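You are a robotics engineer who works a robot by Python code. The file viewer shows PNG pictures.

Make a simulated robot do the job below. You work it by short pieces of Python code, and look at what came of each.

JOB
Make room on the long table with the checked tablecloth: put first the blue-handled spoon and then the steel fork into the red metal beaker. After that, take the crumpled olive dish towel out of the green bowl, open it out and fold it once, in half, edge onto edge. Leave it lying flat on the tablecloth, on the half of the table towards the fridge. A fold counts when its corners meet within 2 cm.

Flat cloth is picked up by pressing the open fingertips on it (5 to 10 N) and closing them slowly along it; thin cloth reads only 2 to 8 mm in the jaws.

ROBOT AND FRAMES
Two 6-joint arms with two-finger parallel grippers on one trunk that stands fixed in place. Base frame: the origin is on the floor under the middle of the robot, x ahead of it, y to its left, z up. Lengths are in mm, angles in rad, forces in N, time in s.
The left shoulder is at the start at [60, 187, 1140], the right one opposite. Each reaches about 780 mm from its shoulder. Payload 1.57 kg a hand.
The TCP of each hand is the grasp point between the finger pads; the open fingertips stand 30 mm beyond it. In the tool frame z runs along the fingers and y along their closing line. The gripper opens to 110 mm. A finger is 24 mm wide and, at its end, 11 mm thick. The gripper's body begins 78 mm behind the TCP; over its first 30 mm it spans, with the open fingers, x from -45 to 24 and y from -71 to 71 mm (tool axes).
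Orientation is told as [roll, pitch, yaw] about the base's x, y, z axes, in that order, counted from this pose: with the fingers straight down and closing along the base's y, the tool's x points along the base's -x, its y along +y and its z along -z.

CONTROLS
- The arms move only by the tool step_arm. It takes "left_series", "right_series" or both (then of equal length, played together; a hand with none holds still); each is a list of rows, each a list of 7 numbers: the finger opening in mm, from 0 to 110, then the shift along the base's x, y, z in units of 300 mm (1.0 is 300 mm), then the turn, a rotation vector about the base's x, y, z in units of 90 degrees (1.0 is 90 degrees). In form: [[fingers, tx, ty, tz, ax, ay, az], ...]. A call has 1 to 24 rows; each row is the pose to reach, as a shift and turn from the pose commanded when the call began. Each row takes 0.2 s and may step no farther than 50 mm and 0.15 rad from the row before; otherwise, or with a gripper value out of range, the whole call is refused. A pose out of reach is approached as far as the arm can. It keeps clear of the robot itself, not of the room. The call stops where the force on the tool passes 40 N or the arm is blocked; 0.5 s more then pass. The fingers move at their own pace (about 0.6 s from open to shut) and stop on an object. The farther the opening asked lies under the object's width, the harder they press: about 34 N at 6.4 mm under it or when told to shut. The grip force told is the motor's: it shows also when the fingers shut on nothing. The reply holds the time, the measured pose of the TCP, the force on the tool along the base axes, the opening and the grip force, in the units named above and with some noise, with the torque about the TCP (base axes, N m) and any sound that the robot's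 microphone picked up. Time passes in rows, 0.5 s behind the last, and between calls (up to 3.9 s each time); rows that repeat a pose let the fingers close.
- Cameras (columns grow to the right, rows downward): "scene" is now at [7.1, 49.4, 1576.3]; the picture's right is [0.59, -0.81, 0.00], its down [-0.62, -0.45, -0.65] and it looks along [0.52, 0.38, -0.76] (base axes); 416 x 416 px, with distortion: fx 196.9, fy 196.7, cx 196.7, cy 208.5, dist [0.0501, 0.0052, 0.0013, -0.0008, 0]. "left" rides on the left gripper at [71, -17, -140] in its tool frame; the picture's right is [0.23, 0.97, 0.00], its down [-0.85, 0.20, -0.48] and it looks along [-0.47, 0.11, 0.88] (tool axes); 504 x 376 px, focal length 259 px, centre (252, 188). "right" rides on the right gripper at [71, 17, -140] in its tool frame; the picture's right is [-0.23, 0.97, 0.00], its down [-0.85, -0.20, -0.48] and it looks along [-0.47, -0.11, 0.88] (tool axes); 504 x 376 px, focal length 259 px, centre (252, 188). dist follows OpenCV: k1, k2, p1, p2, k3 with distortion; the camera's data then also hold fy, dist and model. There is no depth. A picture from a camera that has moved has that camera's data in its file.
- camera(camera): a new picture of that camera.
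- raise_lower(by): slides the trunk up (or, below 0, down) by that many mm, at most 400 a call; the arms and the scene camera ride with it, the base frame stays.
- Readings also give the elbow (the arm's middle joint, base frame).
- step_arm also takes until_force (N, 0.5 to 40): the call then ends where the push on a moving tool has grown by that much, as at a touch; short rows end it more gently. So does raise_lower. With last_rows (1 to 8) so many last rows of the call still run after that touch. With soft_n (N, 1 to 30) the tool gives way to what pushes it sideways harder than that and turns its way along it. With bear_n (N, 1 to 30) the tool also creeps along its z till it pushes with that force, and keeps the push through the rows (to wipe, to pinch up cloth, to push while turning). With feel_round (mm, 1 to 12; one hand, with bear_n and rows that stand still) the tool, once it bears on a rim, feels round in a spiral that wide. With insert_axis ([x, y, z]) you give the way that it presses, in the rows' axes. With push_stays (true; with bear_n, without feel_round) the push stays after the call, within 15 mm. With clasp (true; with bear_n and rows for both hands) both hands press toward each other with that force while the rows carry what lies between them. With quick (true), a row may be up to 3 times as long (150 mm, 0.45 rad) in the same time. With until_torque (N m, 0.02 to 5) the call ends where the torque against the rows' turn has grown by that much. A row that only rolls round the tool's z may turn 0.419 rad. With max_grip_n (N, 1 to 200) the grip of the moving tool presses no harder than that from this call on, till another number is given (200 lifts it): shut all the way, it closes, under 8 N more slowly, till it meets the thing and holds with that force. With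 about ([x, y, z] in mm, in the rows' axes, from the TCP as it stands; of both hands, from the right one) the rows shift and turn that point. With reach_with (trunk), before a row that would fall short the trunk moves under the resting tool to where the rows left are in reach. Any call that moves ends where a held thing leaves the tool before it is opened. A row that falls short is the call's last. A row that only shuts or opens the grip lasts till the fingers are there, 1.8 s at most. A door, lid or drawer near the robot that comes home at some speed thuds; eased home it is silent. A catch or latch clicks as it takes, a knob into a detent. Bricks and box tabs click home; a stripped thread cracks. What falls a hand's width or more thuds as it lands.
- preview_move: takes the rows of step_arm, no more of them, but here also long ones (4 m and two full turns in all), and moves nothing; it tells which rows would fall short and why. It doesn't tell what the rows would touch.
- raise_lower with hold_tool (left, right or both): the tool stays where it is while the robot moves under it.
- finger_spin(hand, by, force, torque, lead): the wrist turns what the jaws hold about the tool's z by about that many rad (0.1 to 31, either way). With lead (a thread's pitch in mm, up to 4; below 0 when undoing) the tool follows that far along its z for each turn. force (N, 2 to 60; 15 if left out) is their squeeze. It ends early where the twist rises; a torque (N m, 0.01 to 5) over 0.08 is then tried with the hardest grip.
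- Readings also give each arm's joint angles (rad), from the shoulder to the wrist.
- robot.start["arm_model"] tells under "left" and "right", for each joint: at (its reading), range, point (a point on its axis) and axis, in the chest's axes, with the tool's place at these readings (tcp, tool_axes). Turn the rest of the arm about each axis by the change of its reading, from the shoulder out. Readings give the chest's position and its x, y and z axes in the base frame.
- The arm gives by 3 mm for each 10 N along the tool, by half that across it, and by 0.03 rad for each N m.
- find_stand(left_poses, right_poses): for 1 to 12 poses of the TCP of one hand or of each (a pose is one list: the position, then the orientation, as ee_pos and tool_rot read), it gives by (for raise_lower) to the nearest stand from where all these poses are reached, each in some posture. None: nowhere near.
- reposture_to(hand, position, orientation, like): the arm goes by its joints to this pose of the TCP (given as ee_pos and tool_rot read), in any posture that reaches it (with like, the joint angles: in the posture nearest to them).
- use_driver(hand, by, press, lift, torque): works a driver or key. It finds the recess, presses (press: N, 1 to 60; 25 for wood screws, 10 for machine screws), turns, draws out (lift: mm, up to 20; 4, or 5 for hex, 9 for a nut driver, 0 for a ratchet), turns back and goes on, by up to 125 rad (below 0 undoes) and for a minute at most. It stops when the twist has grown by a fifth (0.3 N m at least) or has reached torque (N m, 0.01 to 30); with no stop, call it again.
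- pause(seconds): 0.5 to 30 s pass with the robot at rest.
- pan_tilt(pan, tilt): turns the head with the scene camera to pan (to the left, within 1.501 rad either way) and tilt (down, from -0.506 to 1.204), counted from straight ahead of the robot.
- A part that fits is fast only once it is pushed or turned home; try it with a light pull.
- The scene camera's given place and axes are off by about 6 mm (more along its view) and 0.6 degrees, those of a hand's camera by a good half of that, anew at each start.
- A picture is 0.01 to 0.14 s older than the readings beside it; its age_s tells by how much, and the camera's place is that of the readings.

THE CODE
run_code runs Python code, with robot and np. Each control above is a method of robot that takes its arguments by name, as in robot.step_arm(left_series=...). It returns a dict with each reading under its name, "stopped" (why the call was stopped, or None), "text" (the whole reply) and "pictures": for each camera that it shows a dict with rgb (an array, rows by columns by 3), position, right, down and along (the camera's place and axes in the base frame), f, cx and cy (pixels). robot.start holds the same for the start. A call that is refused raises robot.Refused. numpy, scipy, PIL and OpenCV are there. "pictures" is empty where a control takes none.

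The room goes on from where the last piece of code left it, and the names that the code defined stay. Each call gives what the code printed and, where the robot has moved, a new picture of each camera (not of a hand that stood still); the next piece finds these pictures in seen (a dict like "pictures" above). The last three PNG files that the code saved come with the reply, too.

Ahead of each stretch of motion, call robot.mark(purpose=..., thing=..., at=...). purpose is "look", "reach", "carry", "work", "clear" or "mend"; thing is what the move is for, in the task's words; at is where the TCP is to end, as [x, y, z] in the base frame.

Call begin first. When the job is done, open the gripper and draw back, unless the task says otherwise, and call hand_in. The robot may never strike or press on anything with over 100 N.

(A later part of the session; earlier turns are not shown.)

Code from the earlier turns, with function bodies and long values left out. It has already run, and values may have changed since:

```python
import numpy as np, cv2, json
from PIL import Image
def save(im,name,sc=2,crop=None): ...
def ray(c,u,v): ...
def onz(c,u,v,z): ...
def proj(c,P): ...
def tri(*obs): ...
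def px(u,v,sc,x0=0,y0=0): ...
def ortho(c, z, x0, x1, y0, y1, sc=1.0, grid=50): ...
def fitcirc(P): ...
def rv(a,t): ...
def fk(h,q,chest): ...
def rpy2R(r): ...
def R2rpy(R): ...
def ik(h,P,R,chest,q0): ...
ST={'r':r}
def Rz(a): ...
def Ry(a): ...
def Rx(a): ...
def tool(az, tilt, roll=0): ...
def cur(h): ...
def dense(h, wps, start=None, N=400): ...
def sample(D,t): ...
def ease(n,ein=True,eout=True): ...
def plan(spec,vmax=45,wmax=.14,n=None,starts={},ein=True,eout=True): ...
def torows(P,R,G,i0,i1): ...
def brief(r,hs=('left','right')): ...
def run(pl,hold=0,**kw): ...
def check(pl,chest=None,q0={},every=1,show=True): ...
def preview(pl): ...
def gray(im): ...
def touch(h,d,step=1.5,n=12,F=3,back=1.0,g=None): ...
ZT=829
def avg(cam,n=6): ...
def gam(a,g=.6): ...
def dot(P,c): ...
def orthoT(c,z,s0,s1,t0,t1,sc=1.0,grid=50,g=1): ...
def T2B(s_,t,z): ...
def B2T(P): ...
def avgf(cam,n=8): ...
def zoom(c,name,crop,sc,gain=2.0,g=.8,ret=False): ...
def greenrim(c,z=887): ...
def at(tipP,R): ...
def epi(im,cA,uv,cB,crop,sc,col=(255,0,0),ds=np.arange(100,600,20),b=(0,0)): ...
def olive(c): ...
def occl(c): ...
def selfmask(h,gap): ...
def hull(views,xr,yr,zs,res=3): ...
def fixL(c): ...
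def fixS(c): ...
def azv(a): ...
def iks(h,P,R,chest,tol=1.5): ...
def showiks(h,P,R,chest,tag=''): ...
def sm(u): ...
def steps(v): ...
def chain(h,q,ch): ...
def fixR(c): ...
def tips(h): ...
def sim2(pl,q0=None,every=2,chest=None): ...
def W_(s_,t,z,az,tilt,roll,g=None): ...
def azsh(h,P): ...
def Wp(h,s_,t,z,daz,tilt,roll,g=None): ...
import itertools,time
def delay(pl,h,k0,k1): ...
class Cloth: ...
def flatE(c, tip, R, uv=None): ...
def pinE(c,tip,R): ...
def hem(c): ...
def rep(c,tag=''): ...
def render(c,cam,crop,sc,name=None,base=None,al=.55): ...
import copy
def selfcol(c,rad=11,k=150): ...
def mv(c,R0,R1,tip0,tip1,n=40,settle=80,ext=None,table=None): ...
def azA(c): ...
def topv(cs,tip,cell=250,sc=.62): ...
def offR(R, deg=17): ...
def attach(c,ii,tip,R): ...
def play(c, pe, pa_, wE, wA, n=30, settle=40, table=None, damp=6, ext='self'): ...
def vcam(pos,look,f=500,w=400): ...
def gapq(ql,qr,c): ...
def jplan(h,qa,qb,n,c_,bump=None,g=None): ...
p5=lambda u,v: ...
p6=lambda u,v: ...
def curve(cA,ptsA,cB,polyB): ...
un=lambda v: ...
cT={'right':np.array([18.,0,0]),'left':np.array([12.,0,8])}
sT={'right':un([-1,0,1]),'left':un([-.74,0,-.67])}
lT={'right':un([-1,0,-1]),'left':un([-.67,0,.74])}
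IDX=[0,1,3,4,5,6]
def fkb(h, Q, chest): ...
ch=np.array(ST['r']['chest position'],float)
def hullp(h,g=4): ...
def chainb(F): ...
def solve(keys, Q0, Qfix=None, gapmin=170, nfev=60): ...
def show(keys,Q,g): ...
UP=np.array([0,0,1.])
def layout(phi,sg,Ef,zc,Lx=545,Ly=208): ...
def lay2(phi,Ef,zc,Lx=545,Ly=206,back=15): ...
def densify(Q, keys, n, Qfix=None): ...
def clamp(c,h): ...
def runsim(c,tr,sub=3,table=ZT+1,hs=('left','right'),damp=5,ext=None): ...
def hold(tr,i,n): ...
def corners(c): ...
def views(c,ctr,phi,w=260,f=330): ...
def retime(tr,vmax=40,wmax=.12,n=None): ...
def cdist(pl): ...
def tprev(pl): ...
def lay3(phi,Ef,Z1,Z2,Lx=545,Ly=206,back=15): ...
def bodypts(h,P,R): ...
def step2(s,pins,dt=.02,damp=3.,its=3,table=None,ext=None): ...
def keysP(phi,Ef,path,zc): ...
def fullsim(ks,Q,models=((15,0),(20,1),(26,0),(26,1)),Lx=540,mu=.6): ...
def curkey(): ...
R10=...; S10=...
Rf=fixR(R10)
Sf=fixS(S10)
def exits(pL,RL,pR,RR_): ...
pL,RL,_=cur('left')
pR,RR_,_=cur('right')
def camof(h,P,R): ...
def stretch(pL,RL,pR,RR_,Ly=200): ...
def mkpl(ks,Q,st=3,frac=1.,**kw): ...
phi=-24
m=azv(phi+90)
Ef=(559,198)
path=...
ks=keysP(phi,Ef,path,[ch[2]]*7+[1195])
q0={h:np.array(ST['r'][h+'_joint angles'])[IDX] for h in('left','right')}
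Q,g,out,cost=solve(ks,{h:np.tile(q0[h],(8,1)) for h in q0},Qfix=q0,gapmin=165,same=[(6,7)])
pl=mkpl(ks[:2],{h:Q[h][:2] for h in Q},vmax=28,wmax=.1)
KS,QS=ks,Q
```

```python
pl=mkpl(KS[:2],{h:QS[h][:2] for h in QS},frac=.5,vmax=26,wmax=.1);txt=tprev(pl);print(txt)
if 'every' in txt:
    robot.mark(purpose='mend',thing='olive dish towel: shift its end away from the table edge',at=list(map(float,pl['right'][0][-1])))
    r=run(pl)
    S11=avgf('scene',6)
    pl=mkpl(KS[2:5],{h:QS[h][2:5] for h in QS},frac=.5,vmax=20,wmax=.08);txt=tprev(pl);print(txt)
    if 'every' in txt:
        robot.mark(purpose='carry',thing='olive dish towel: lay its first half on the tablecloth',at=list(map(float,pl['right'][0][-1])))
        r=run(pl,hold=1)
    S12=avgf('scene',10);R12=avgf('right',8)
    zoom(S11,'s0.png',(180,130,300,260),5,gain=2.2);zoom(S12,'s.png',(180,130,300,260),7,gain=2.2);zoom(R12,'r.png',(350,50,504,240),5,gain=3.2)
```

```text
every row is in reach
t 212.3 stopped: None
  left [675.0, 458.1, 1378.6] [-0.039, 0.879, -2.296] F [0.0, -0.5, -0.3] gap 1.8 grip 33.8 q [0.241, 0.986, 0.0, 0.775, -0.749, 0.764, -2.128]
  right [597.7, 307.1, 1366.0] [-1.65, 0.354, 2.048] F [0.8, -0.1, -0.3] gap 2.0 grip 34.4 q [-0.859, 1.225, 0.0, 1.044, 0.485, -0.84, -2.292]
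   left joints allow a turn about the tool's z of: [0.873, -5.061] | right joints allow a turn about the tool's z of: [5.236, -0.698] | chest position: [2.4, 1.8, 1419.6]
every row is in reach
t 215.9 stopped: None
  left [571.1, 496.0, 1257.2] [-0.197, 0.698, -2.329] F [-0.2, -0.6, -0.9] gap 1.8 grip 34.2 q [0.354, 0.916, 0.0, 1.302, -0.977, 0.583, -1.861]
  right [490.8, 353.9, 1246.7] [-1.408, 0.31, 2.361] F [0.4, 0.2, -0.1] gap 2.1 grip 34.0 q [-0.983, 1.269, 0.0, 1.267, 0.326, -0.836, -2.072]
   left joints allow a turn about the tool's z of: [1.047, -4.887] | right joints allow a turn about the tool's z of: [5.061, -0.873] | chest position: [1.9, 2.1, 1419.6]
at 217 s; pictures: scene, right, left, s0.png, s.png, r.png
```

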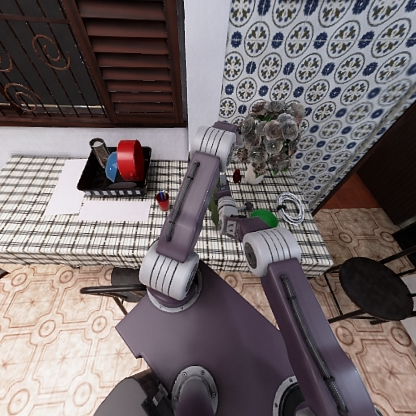

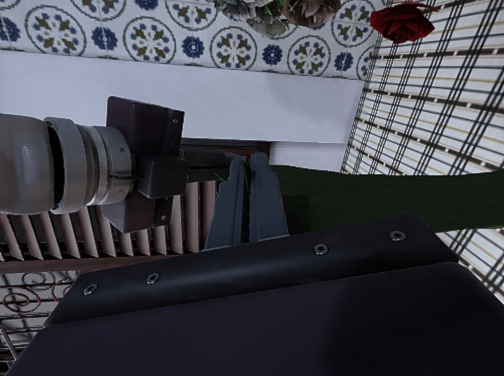

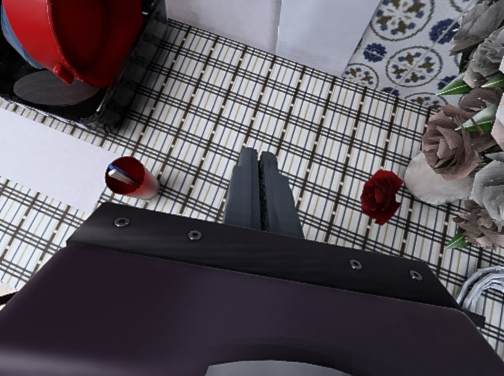

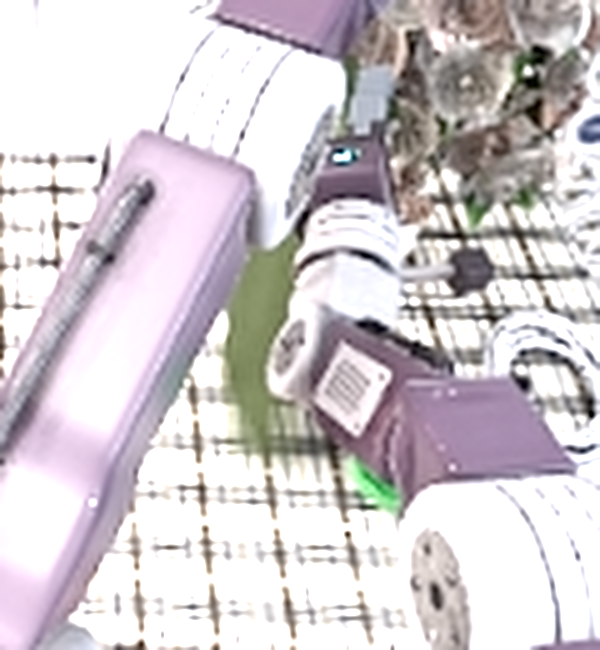

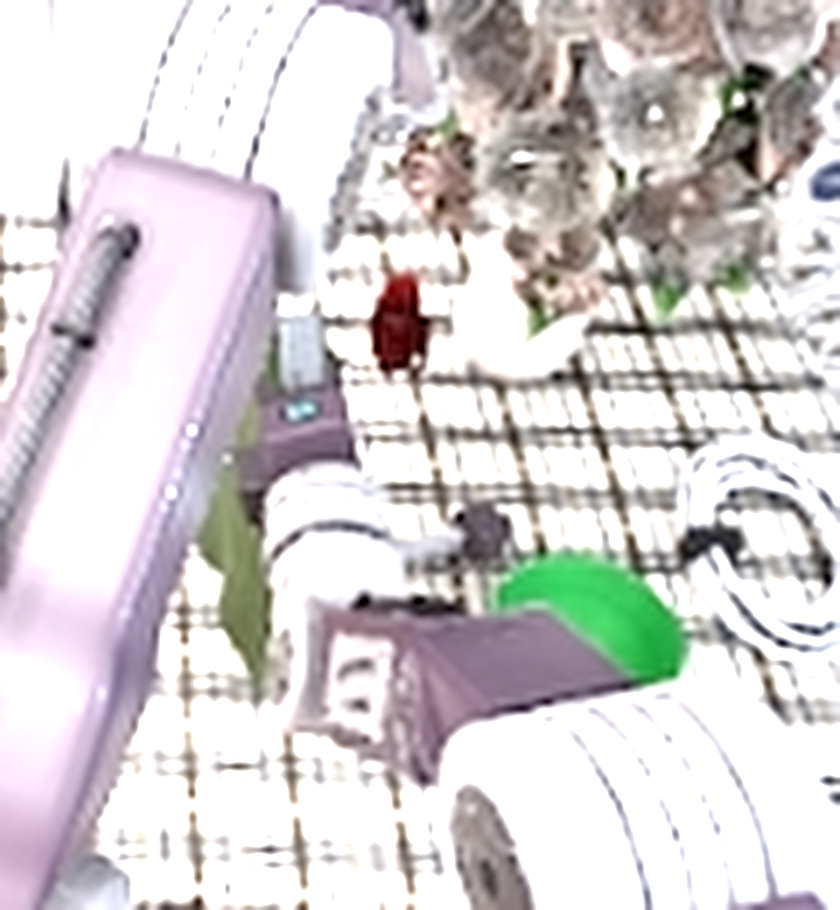

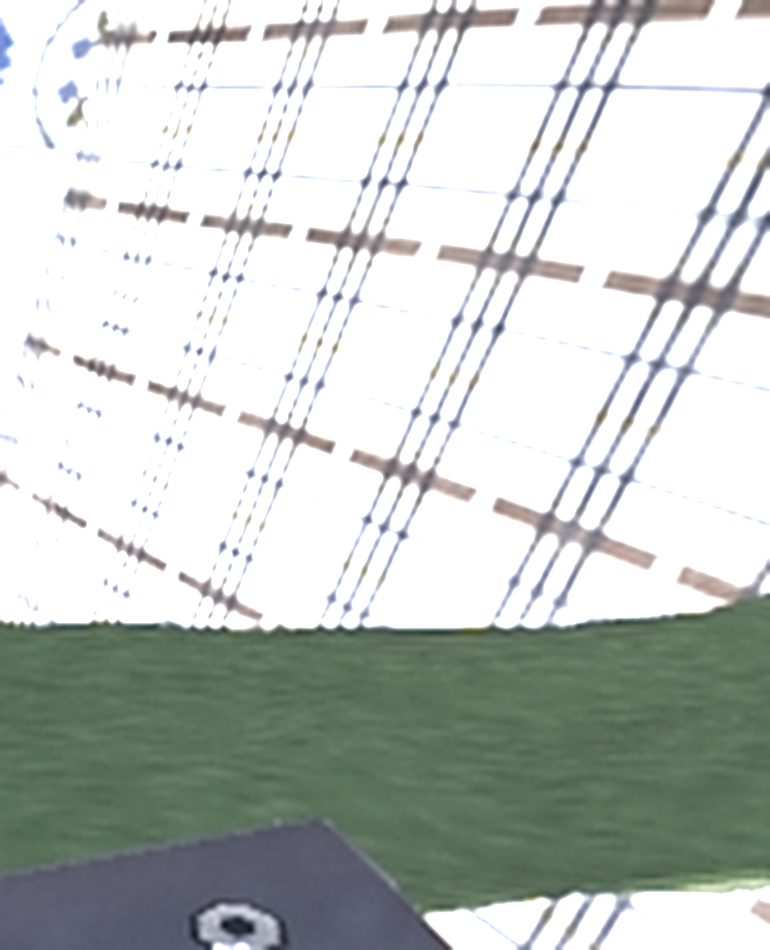

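```python
Sf=fixS(S12);Rf=fixR(R12)
for uv in[(200,545),(222,585),(225,625),(245,660),(262,690)]: print(uv,[B2T(onz(Sf,*px(*uv,7,180,130),z)).round().tolist() for z in(835,870)])
print(B2T(onz(Rf,*px(769,595,5,350,50),835)).round(),B2T(onz(Rf,*px(769,595,5,350,50),870)).round())
k=curkey();print(B2T(k['E']).round(),B2T(k['D']).round())
zoom(avgf('scene',30),'s.png',(200,185,235,240),18,gain=2.8,g=1.2)
pl=mkpl(KS[5:7],{h:QS[h][5:7] for h in QS},frac=.5,vmax=22,wmax=.09);print(len(pl['left'][0]),cdist(pl).round());print(tprev(pl));q=sim2(pl,every=3)
print([int(np.linalg.norm(bodypts('left',pl['left'][0][i],pl['left'][1][i])[:,None]-bodypts('right',pl['right'][0][i],pl['right'][1][i])[None],axis=2).min()) for i in range(len(pl['left'][0]))])
```

```text
(200, 545) [[389.0, 305.0, 835.0], [388.0, 280.0, 870.0]]
(222, 585) [[409.0, 263.0, 835.0], [407.0, 239.0, 870.0]]
(225, 625) [[412.0, 221.0, 835.0], [410.0, 199.0, 870.0]]
(245, 660) [[429.0, 187.0, 835.0], [426.0, 166.0, 870.0]]
(262, 690) [[443.0, 158.0, 835.0], [440.0, 139.0, 870.0]]
[378. 302. 835.] [388. 280. 870.]
[ 453.  152. 1252.] [ 375.  318. 1259.]
13 [183. 182. 182. 181. 180. 180. 179. 178. 177. 175. 172. 171. 170.]
every row is in reach
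0 L [ 371.  322. 1235.] [ 0.36  0.92  1.3  -0.97  0.58 -1.86] 0 | R [ 434.  180. 1242.] [-0.98  1.27  1.26  0.33 -0.83 -2.07] 0 | sep 155 gap 162
3 L [ 342.  307. 1205.] [ 0.41  0.92  1.43 -1.11  0.48 -1.76] 0 | R [ 405.  167. 1212.] [-1.02  1.33  1.26  0.28 -0.84 -2.02] 0 | sep 154 gap 165
6 L [ 301.  286. 1161.] [ 0.48  0.96  1.55 -1.36  0.42 -1.55] 0 | R [ 363.  146. 1166.] [-1.08  1.4   1.21  0.27 -0.81 -1.98] 0 | sep 153 gap 160
9 L [ 260.  263. 1117.] [ 0.53  1.04  1.59 -1.58  0.45 -1.35] 0 | R [ 318.  125. 1121.] [-1.08  1.52  1.13  0.02 -0.81 -1.86] 0 | sep 150 gap 172
12 L [ 235.  248. 1089.] [ 0.54  1.12  1.6  -1.67  0.51 -1.27] 0 | R [ 289.  109. 1092.] [-1.05  1.62  1.01 -0.25 -0.79 -1.74] 0 | sep 149 gap 169
[63, 63, 64, 65, 66, 68, 69, 70, 71, 72, 74, 75, 75]
at 217 s; pictures: scene, s.png
```

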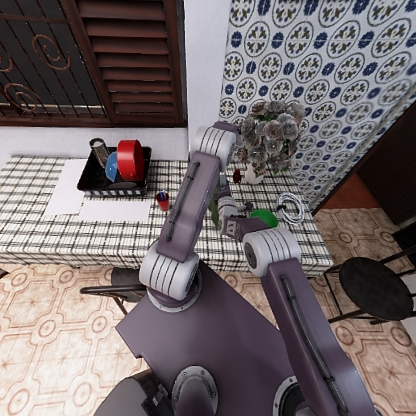

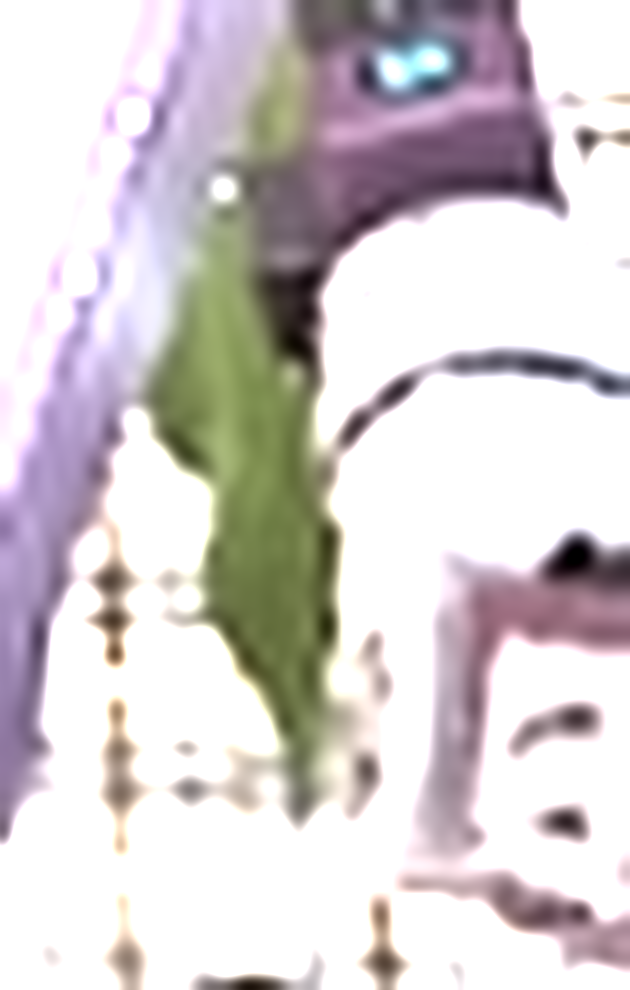

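```python
robot.mark(purpose='carry',thing='olive dish towel: lay its first half on the tablecloth',at=list(map(float,pl['right'][0][-1])))
r=run(pl,hold=1)
S13=avgf('scene',10);R13=avgf('right',8);L13=avgf('left',8)
zoom(S13,'s.png',(150,140,300,270),6,gain=2.2);zoom(R13,'r.png',(0,0,504,376),2,gain=2.8);zoom(L13,'l.png',(0,0,504,376),2,gain=2.4)
```

```text
t 219.7 stopped: None
  left [430.5, 552.3, 1110.5] [-0.414, 0.566, -2.418] F [-2.4, -2.0, -0.5] gap 1.8 grip 34.1 q [0.546, 1.108, 0.0, 1.616, -1.705, 0.511, -1.246]
  right [356.3, 413.6, 1100.6] [-1.276, 0.278, 2.876] F [2.1, 3.5, -0.2] gap 2.1 grip 34.5 q [-1.054, 1.621, 0.0, 1.011, -0.227, -0.789, -1.749]
   left joints allow a turn about the tool's z of: [1.745, -4.189] | right joints allow a turn about the tool's z of: [4.712, -1.222] | chest position: [3.1, 2.3, 1419.8]
at 220 s; pictures: scene, right, left, s.png, r.png, l.png
```

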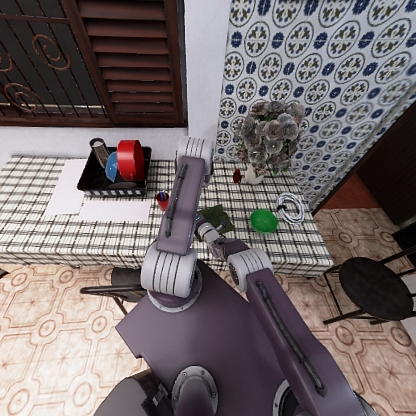

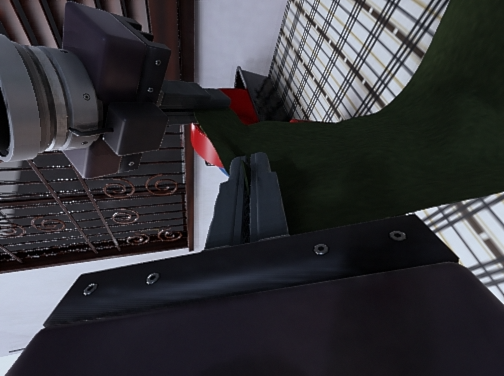

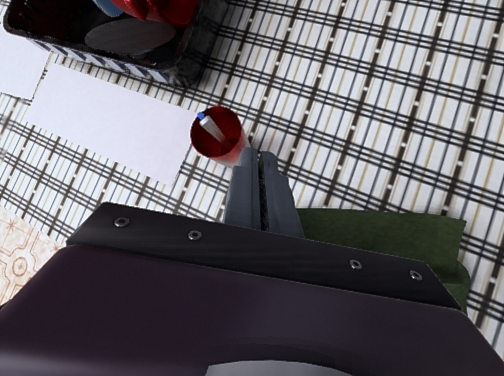

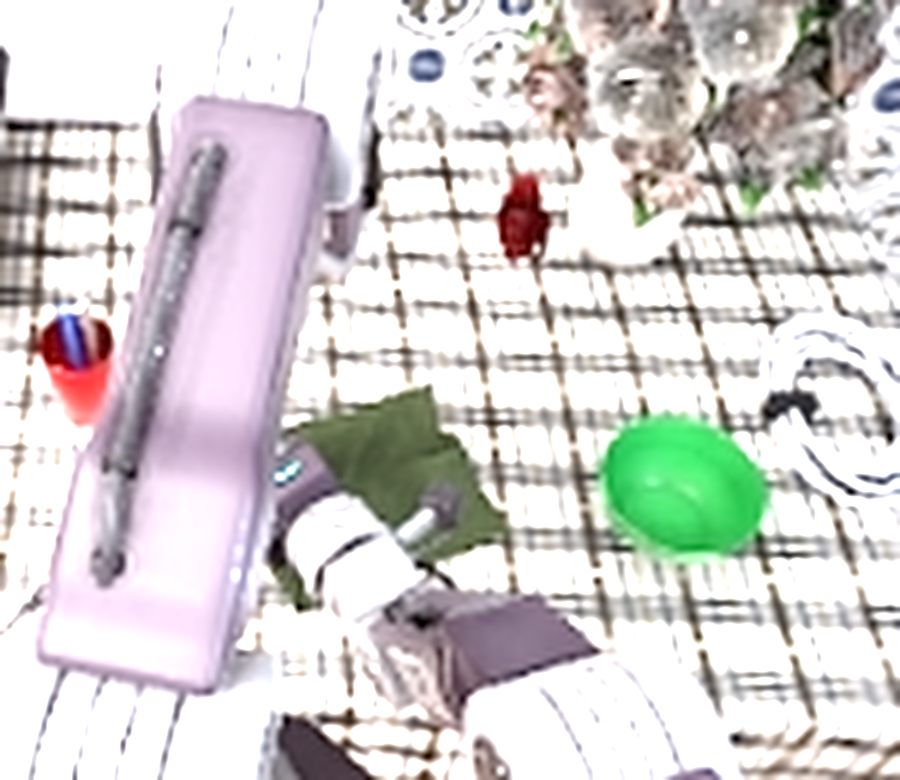

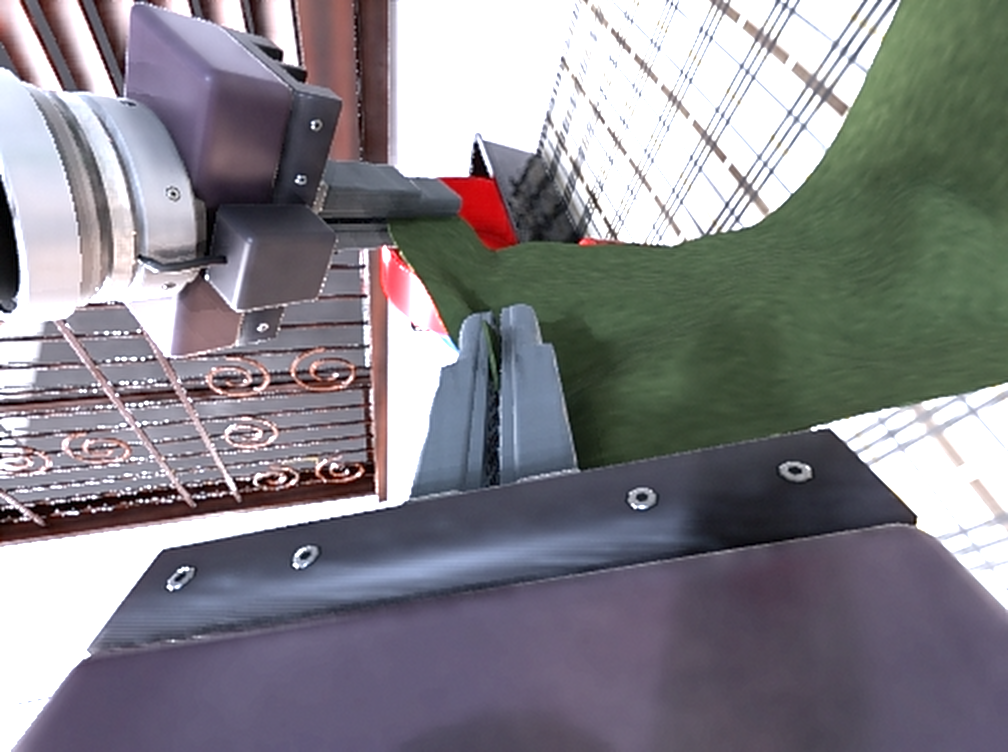

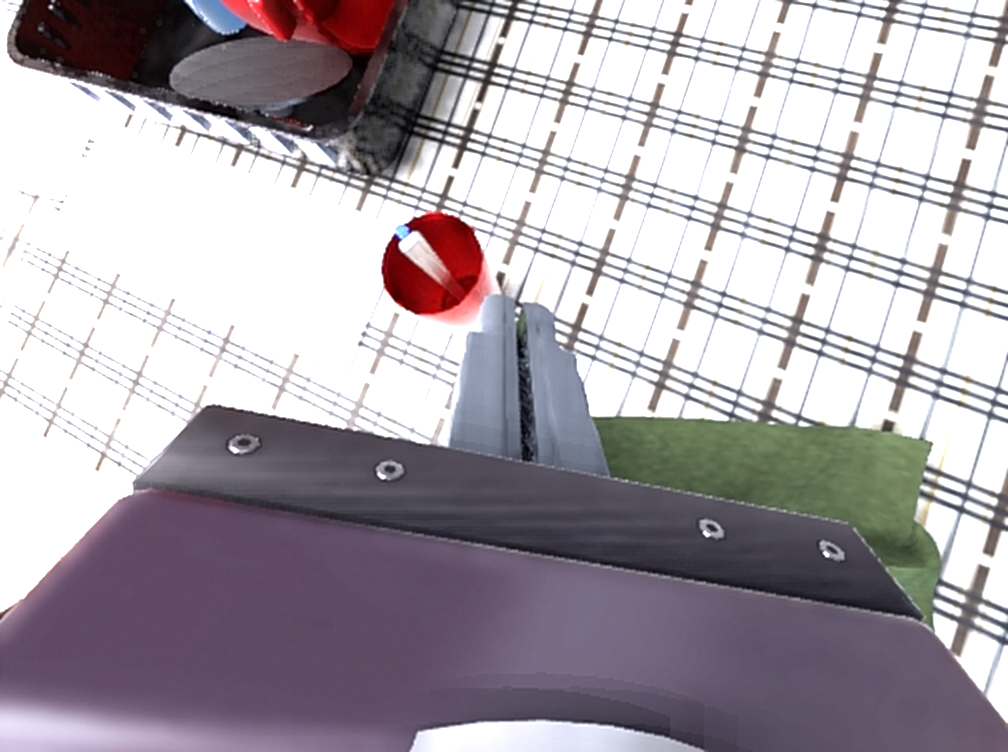

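```python
S13=avgf('scene',40);L13=avgf('left',20);R13=avgf('right',10);Sf=fixS(S13);Lf=fixL(L13);Rf=fixR(R13)
zoom(S13,'s.png',(190,195,245,250),18,gain=2.8,g=1.2);zoom(L13,'l.png',(400,195,490,320),8,gain=3.5,g=1.1)
ims=[]
for c in (Sf,Lf,Rf):
    o=orthoT(c,826,200,650,0,400,1.1,50,.7);ims.append(np.array(o))
Image.fromarray(np.hstack(ims)).save('o.png')
print('C',B2T(onz(Lf,466,221,828)),B2T(onz(Sf,*px(431,385,6,150,140),828)),'A',B2T(onz(Sf,*px(511,534,6,150,140),828)))
```

```text
C [481.8439676  330.54877676 828.        ] [473.83201197 343.62471688 828.        ] A [547.80711319 165.1226183  828.        ]
at 220 s; pictures: s.png, l.png, o.png
```

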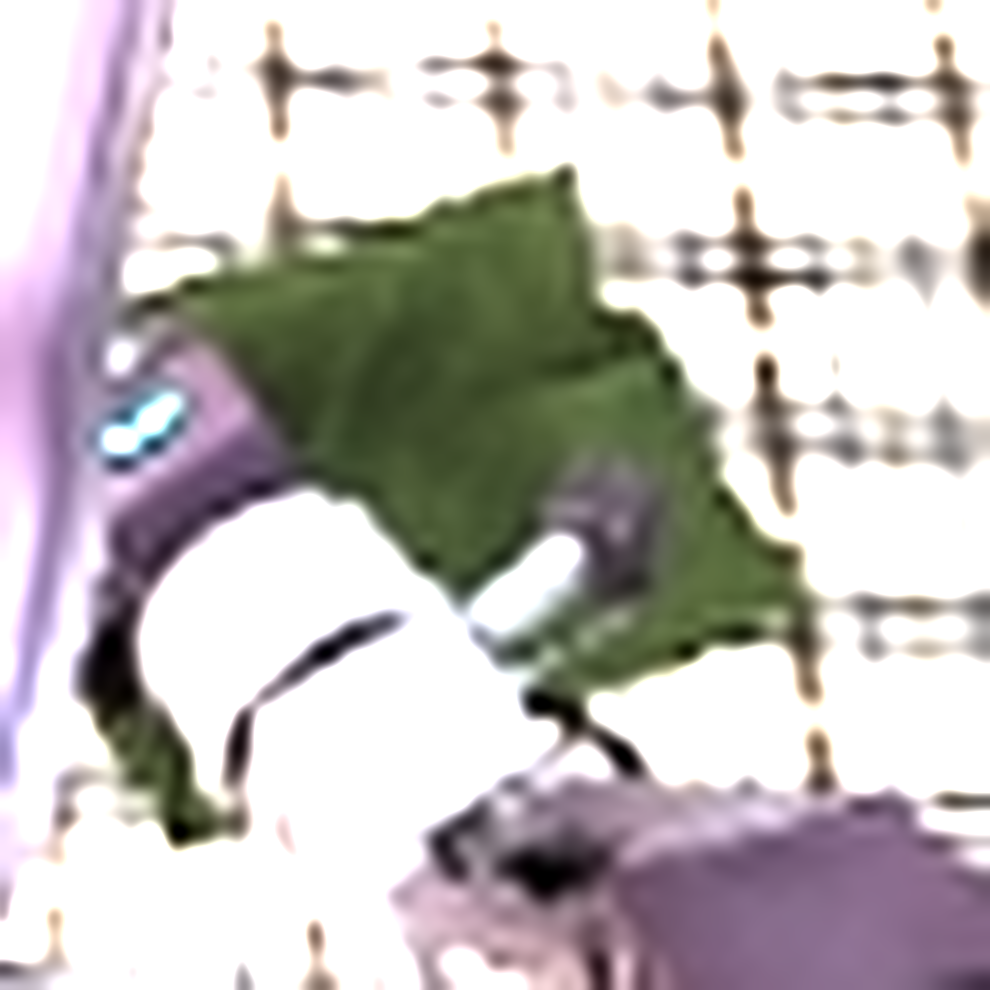

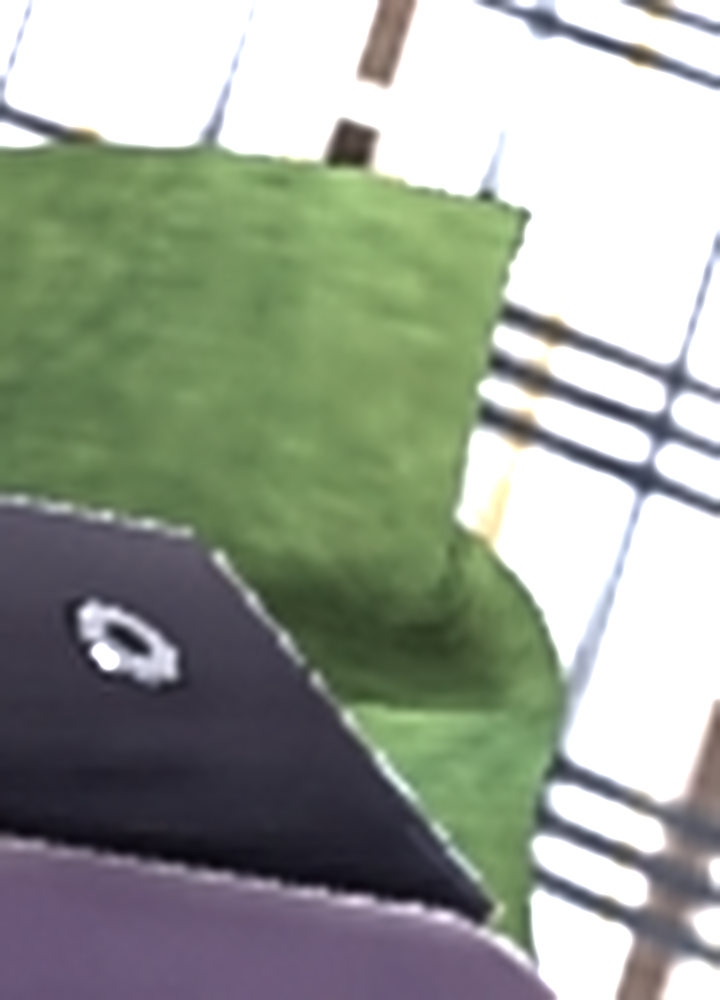

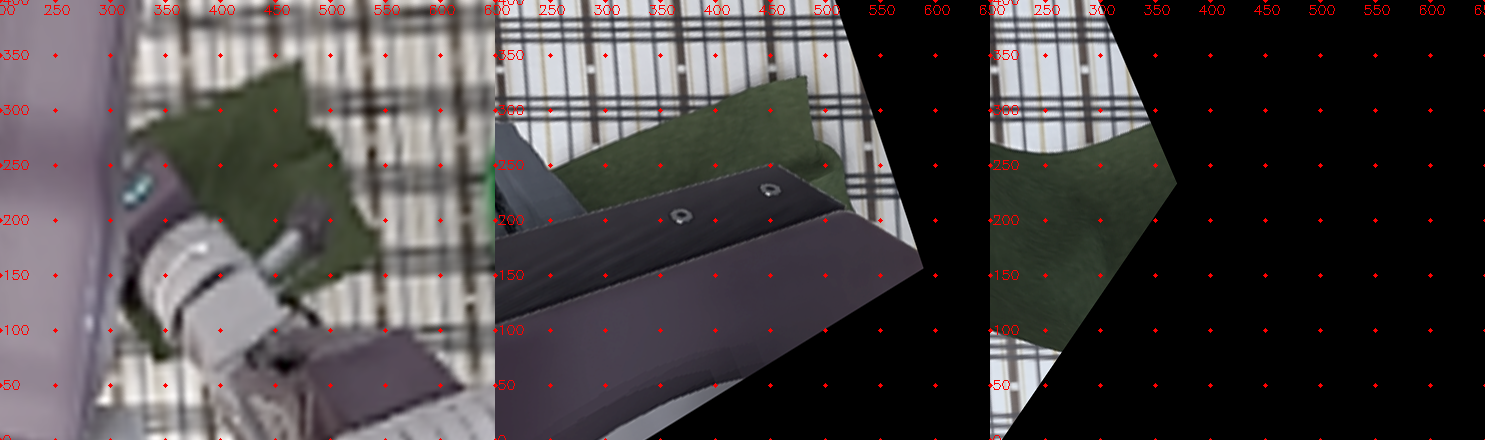

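```python
Al=T2B(556,159,ZT);Cl=T2B(482,333,ZT);phi=-29;d=azv(phi);m=azv(phi+90);Z2=1195
k0=curkey();print(B2T(k0['E']).round(),B2T(k0['D']).round())
ex=lambda e:-d*np.cos(np.radians(e))+UP*np.sin(np.radians(e))
def keys2(aE=38,aD=26,zE=36,zD=46):
    ks=[]
    for f,(a,z,el,er,w) in zip((.75,.35,.1,0),[(200,228,-55,-25,20),(125,148,-60,-10,22),(68,84,-75,10,30),(0,0,-80,15,45)]):
        E=Al-(a+ (aE-32 if a else aE))*d+(z if a else zE)*UP+(20*f-3)*m;D=Cl-(a+(aD-32 if a else aD))*d+(z+8 if a else zD)*UP+(5*f)*m
        ks.append(dict(n='%d'%a,E=E,D=D,zc=Z2,lL=ex(el),lR=ex(er),wp=2,ws=w,wl=w))
    return ks
q0={h:np.array(ST['r'][h+'_joint angles']) for h in('left','right')};qq=dict(q0)
for zc in (1419,1370,1320,1270,1230,Z2):
    c_=np.array([ch[0],ch[1],zc]);s_=''
    for h in qq: qq[h],e=ik(h,*cur(h)[:2],c_,qq[h]);s_+=str(qq[h][IDX].round(2))+' %.0f  '%e
    print(zc,s_,'gap %.0f'%gapq(qq['left'],qq['right'],c_))
qm={h:qq[h][IDX] for h in qq};ks=keys2()
Q,g,out,cost=solve(ks,{h:np.tile(qm[h],(4,1)) for h in qm},Qfix=qm,gapmin=162);show(ks,Q,g)
def initL(c,a0=205):
    u=c.uv[:,0];f=c.uv[:,1]/c.uv[:,1].max();Lx=u.max();lo=Al+np.outer(f,Cl-Al)+np.outer(f-.5,m)*10;hi=k0['E']+np.outer(f,k0['D']-k0['E']);w=Lx-u
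    x=np.zeros((c.N,3));r=40
    for i in range(c.N):
        if w[i]<=a0: x[i]=lo[i]-w[i]*d+UP
        elif w[i]<=a0+r*np.pi/2: th=(w[i]-a0)/r;x[i]=lo[i]-(a0+r*np.sin(th))*d+UP*(1+r-r*np.cos(th))
        else: p=lo[i]-(a0+r)*d+UP*(1+r);x[i]=p+(hi[i]-p)*(w[i]-a0-r*np.pi/2)/(Lx-a0-r*np.pi/2)
    c.x=x
def trof(ks,Q,st=3):
    tr=densify({h:np.vstack([qm[h],Q[h]]) for h in Q},[dict(k0,zc=Z2)]+ks,25*len(ks)+1);PL,RLs,_=tr['left'];PR,RRs,_=tr['right']
    for i in range(len(PL)):
        for _ in range(3):
            mm=un(PL[i]+RLs[i]@cT['left']-PR[i]-RRs[i]@cT['right']);e=max(0,stretch(PL[i],RLs[i],PR[i],RRs[i]).max()-st);PR[i]+=mm*e*.5;PL[i]-=mm*e*.5
    return tr
def sim2half(ks,Q,models=((18,1),(22,1),(26,0),(28,1),(22,2)),Lx=523,name='s.png'):
    tr=trof(ks,Q);N=len(tr['left'][0]);rows_=[];B=np.c_[d,m];res=[]
    for Lb,dg in models:
        c=Cloth(Lx=Lx,Ly=201,nx=22,ny=9,Lb=Lb,diag=dg,k=1e5);initL(c);tb=ZT+1+4*(c.uv[:,0]<Lx/2-35);ctr=Al+100*m-130*d+[0,0,100]
        runsim(c,hold(tr,0,25),table=tb,damp=15);ims=views(c,ctr,phi,f=520)[:1];a0={k:v.copy() for k,v in corners(c).items()}
        for i0,i1 in((0,51),(50,N)):
            runsim(c,{h:(v[0][i0:i1],v[1][i0:i1]) for h,v in tr.items()},table=tb,sub=3);ims+=views(c,ctr,phi,f=520)[:1]
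        runsim(c,hold(tr,N-1,10),table=tb);c0={k:v.copy() for k,v in corners(c).items()}
        runsim(c,hold(tr,N-1,30),hs=('left',),table=tb);c1={k:v.copy() for k,v in corners(c).items()};ims+=views(c,ctr,phi,f=520)[:1]
        runsim(c,30,hs=(),table=tb);ims+=views(c,ctr-[0,0,100],phi,f=600);k=corners(c)
        print(Lb,dg,'E-A',((k['E']-k['A'])@B).round(),'D-C',((k['D']-k['C'])@B).round(),'unroll E',((c1['E']-c0['E'])@B).round(),((k['E']-c0['E'])@B).round(),'D',((k['D']-c0['D'])@B).round(),'A',((k['A']-Al)@B).round(),'C',((k['C']-Cl)@B).round(),'top %.0f'%(c.x[:,2].max()-ZT),'apex %.0f'%((Al-c.x)@d).max())
        rows_.append(np.hstack(ims));res.append(c)
    Image.fromarray(np.vstack(rows_)).save(name);return res
t0=time.time();res=sim2half(ks,Q);print(time.time()-t0)
```

```text
[ 317.   96. 1106.] [ 241.  246. 1111.]
1419 [ 0.55  1.12  1.61 -1.71  0.51 -1.25] 0  [-1.06  1.63  1.   -0.23 -0.78 -1.74] 0   gap 166
1370 [ 0.55  0.98  1.67 -1.56  0.5  -1.41] 0  [-1.06  1.44  1.2  -0.22 -0.8  -1.75] 0   gap 166
1320 [ 0.55  0.84  1.71 -1.38  0.51 -1.62] 0  [-1.06  1.28  1.35 -0.23 -0.78 -1.74] 0   gap 164
1270 [ 0.55  0.72  1.7  -1.17  0.55 -1.86] 0  [-1.06  1.13  1.44 -0.24 -0.73 -1.72] 0   gap 159
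1230 [ 0.55  0.63  1.68 -1.02  0.6  -2.04] 0  [-1.06  1.02  1.49 -0.26 -0.67 -1.7 ] 0   gap 156
1195 [ 0.55  0.57  1.64 -0.9   0.66 -2.19] 0  [-1.06  0.93  1.51 -0.29 -0.6  -1.67] 0   gap 154
200   | az  65 ti 40 s 17 l 17 e 0  0.50  0.65  1.69 -1.09  0.43 -2.06 | az  62 ti 78 s 51 l 52 e 1 -1.04  1.06  1.57 -0.04 -0.85 -1.73 g161
125   | az  57 ti 38 s 18 l 18 e 0  0.40  0.92  1.50 -1.18  0.38 -1.81 | az  46 ti 75 s 34 l 35 e 1 -1.02  1.27  1.39  0.29 -0.85 -1.68 g161
68    | az  60 ti 41 s  9 l  8 e 0  0.28  1.21  1.19 -1.20  0.51 -1.55 | az  26 ti 76 s 11 l 12 e 1 -1.05  1.59  0.91  0.83 -0.84 -1.83 g161
0     | az  58 ti 41 s  7 l  6 e 0  0.23  1.43  0.87 -1.06  0.55 -1.60 | az  24 ti 65 s 11 l 15 e 2 -0.97  1.68  0.69  1.06 -0.57 -1.98 g160
18 1 E-A [-50. -14.] D-C [-41. -13.] unroll E [-20.   2.] [ -5. -10.] D [-23.  -2.] A [7. 0.] C [-8. 11.] top 24 apex 263
22 1 E-A [-49. -13.] D-C [-41. -13.] unroll E [-10.   2.] [ -4. -10.] D [-22.  -2.] A [7. 0.] C [-8. 11.] top 25 apex 262
26 0 E-A [-25.   1.] D-C [-25.   1.] unroll E [17. -7.] [22. -7.] D [24.  2.] A [  9. -11.] C [23.  1.] top 5 apex 265
28 1 E-A [  1. -10.] D-C [ 9. -9.] unroll E [-14.  -0.] [46. -7.] D [28.  2.] A [ 7. -0.] C [-7. 10.] top 25 apex 262
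22 2 E-A [-25.   1.] D-C [-25.   1.] unroll E [17. -7.] [20. -8.] D [24.  1.] A [  8. -12.] C [23. -0.] top 5 apex 266
14.685129165649414
at 220 s; pictures: s.png
```

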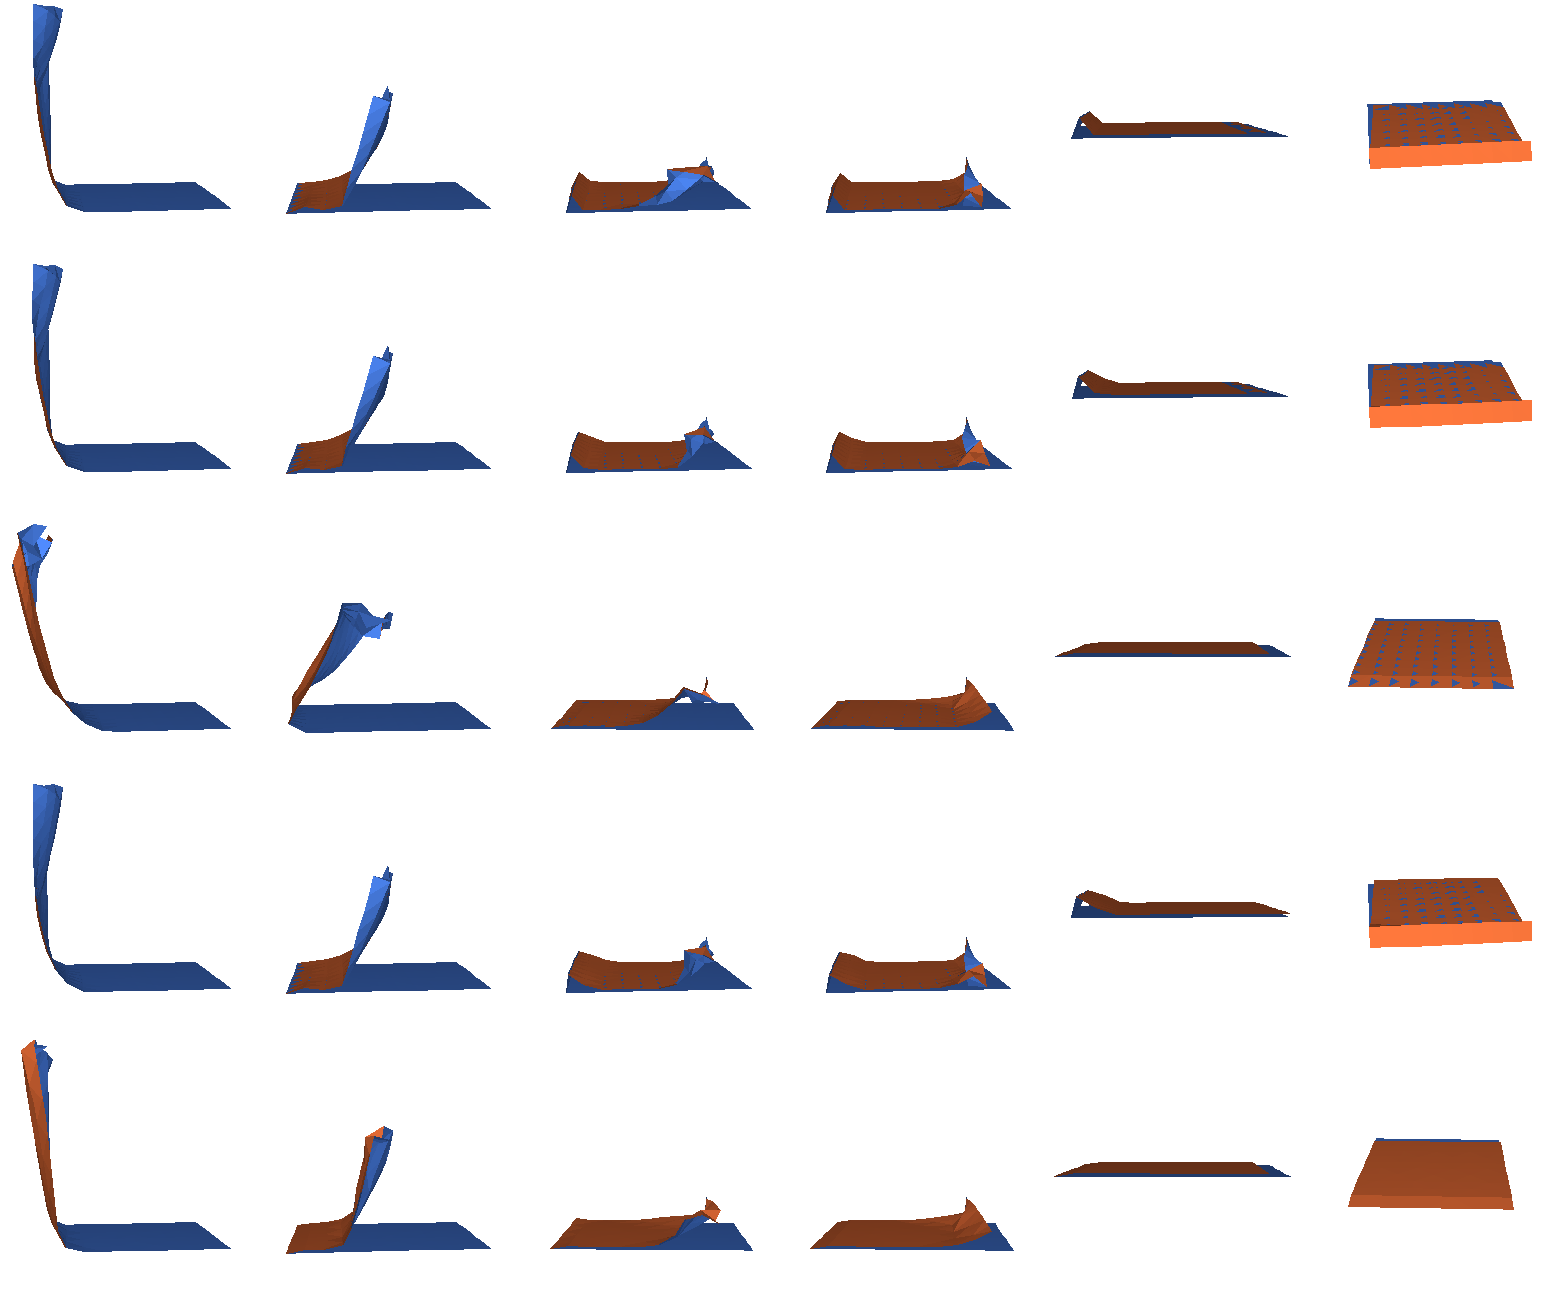

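```python
trn={h:(cur(h)[0][None],cur(h)[1][None]) for h in('left','right')};im=zoom(R13,'',(170,0,504,260),3.5,gain=3,ret=True).copy();imS=zoom(S13,'',(190,195,245,250),16,gain=2.5,ret=True).copy()
for (Lb,Lx,dg),col in zip([(18,523,1),(26,523,1),(34,523,1),(26,505,1),(26,540,1)],[(255,0,0),(255,200,0),(0,0,255),(255,0,255),(0,220,220)]):
    c=Cloth(Lx=Lx,Ly=201,nx=22,ny=9,Lb=Lb,diag=dg,k=1e5);initL(c);fx=np.array([c.I(c.nx-1,0),c.I(c.nx-1,c.ny-1)]);tg=np.array([Al+UP-5*m,Cl+UP+5*m])
    def ext(x,g,D): g[fx]+=1e4*(x[fx]-tg);D[fx]+=1e4
    runsim(c,hold(trn,0,50),table=ZT+1,damp=10,ext=ext)
    for j in(0,c.ny-1):
        P=c.x[[c.I(i,j) for i in range(c.nx)]];ok=(P-Rf['position'])@Rf['along']>30
        cv2.polylines(im,[((proj(Rf,P[ok])-[170,0]+.5)*3.5).astype(np.int32)],False,col,1)
        cv2.polylines(imS,[((proj(Sf,P+T2B(-9,6,0)-T2B(0,0,0))-[190,195]+.5)*16).astype(np.int32)],False,col,1)
Image.fromarray(im).save('r.png');Image.fromarray(imS).save('s.png')
```

```text
at 220 s; pictures: r.png, s.png
```

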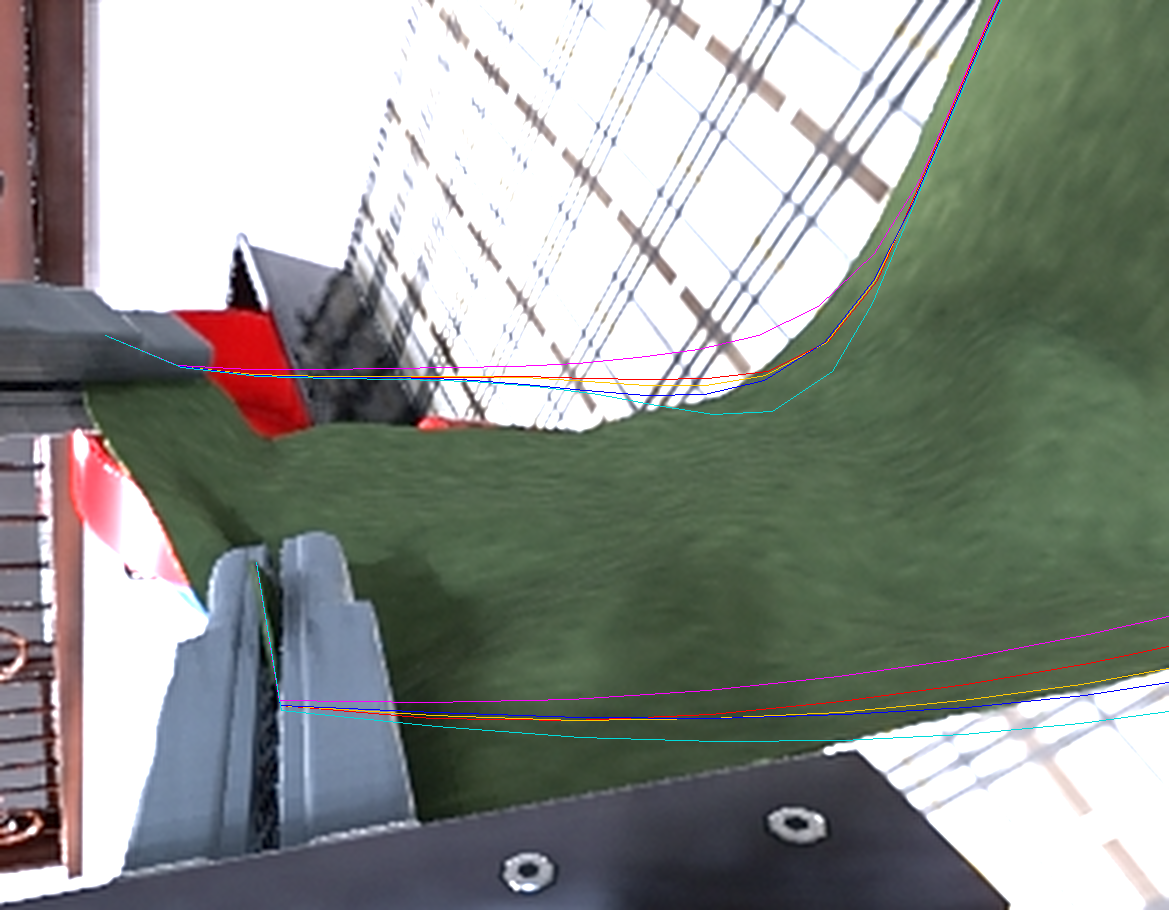

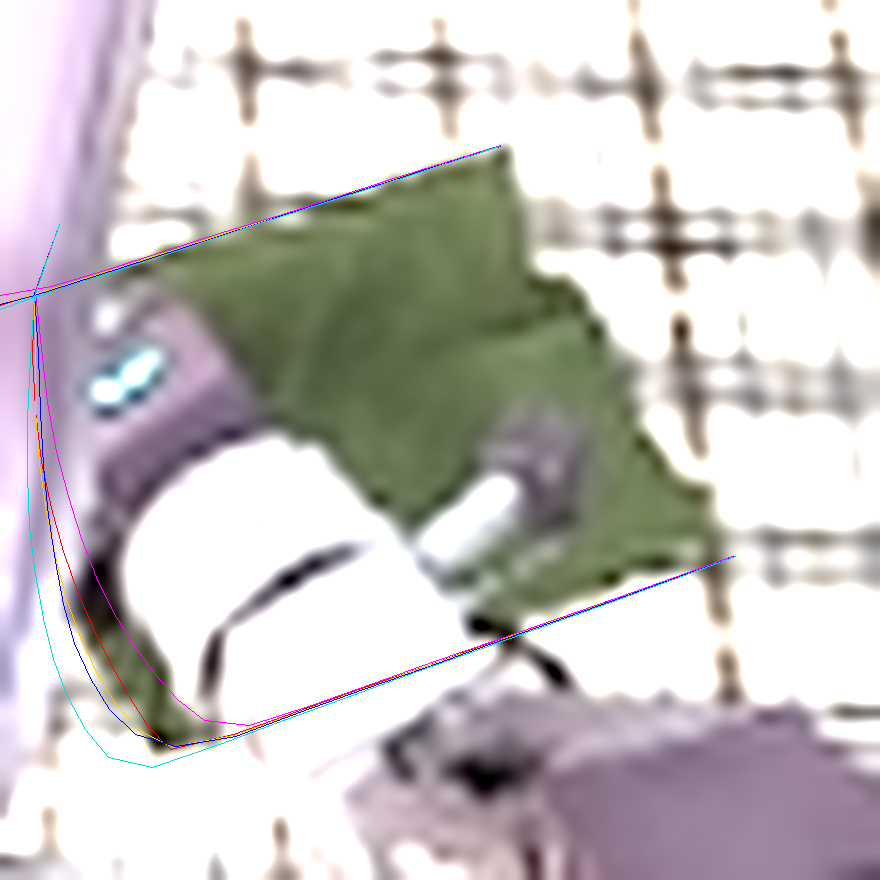

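```python
def keys2(aE=25,aD=22,zE=36,zD=46,lift=0,elL=-80):
    ks=[]
    for f,(a,z,el,er,w,lf) in zip((.75,.35,.1,0),[(200,232,-55,-25,20,.5),(125,152,-60,-10,22,1),(62,84,-75,10,30,.8),(0,0,elL,15,45,0)]):
        E=Al-(a+ (aE-24 if a else aE))*d+(z+lift*lf if a else zE)*UP+(20*f-2)*m;D=Cl-(a+(aD-24 if a else aD))*d+(z+8+lift*lf if a else zD)*UP+(5*f+3)*m
        ks.append(dict(n='%d'%a,E=E,D=D,zc=Z2,lL=ex(el),lR=ex(er),wp=2,ws=w,wl=w))
    return ks
INIT={}
def getinit(Lb,dg,nx):
    if (Lb,dg,nx) not in INIT:
        c=Cloth(Lx=523,Ly=201,nx=nx,ny=9,Lb=Lb,diag=dg,k=1e5);initL(c);fx=np.array([c.I(c.nx-1,0),c.I(c.nx-1,c.ny-1)]);tg=np.array([Al+UP-5*m,Cl+UP+5*m])
        def ext(x,g,D): g[fx]+=1e4*(x[fx]-tg);D[fx]+=1e4
        runsim(c,hold(trn,0,40),table=ZT+1,damp=10,ext=ext);runsim(c,hold(trn,0,8),table=ZT+1,damp=10);INIT[Lb,dg,nx]=c
    c=copy.copy(INIT[Lb,dg,nx]);c.x=c.x.copy();c.v=c.v*0;return c
def evalk(ks,Q,models,both=False):
    tr=trof(ks,Q);N=len(tr['left'][0]);B=np.c_[d,m];o=[];cs_=[]
    for md in models:
        c=getinit(*md);tb=ZT+1+4*(c.uv[:,0]<225)
        runsim(c,tr,table=tb,sub=2);runsim(c,hold(tr,N-1,6),table=tb);held=copy.copy(c)
        if not both: runsim(c,hold(tr,N-1,15),hs=('left',),table=tb)
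        runsim(c,22,hs=(),table=tb);k=corners(c);cs_.append((held,c))
        o.append('%4.0f,%3.0f %4.0f,%3.0f (%2.0f)'%(*((k['E']-k['A'])@B),*((k['D']-k['C'])@B),(k['A']-Al)@d))
    return o,cs_
MD=[(22,1,22),(30,1,22),(26,0,22),(24,1,21),(28,0,21),(26,2,23)];t0=time.time()
for kw in [dict(aE=25,aD=22),dict(aE=15,aD=15),dict(aE=5,aD=5),dict(aE=15,aD=15,lift=30)]:
    ks=keys2(**kw);Q,g,out,cost=solve(ks,Q,Qfix=qm,gapmin=162,nfev=15);print(kw,' | '.join(evalk(ks,Q,MD)[0]))
print(time.time()-t0)
```

```text
{'aE': 25, 'aD': 22}  -40, -4  -39, -4 ( 3) |   11, -0   12, -0 ( 3) |  -25,  2  -25,  2 (11) |   -0,  0   -0,  0 (11) |   -0, -0   -0, -0 ( 2) |   -0,  0   -0,  0 ( 3)
{'aE': 15, 'aD': 15}   11,  0   11,  0 ( 2) |   10,  1    9,  1 ( 3) |  -25,  2  -25,  2 (19) |   -0,  0   -0,  0 (19) |   -0,  0   -0,  0 ( 2) |   -0,  0   -0,  0 ( 4)
{'aE': 5, 'aD': 5}   22,  0   22,  0 ( 2) |   20,  1   20,  1 ( 2) |  -25,  2  -25,  2 (29) |   -0,  0   -0,  0 (29) |   -0,  0   -0,  0 ( 8) |   -0,  0   -0,  0 (10)
{'aE': 15, 'aD': 15, 'lift': 30}  -30, -3  -29, -3 ( 2) |   24,  2   25,  2 ( 0) |   25,  2   24,  2 ( 2) |   -0, -0   -0, -0 ( 7) |   -0,  0   -0,  0 ( 5) |   -0,  0   -0,  0 ( 6)
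52.765506982803345
at 220 s; pictures: none, as the robot has not moved
```

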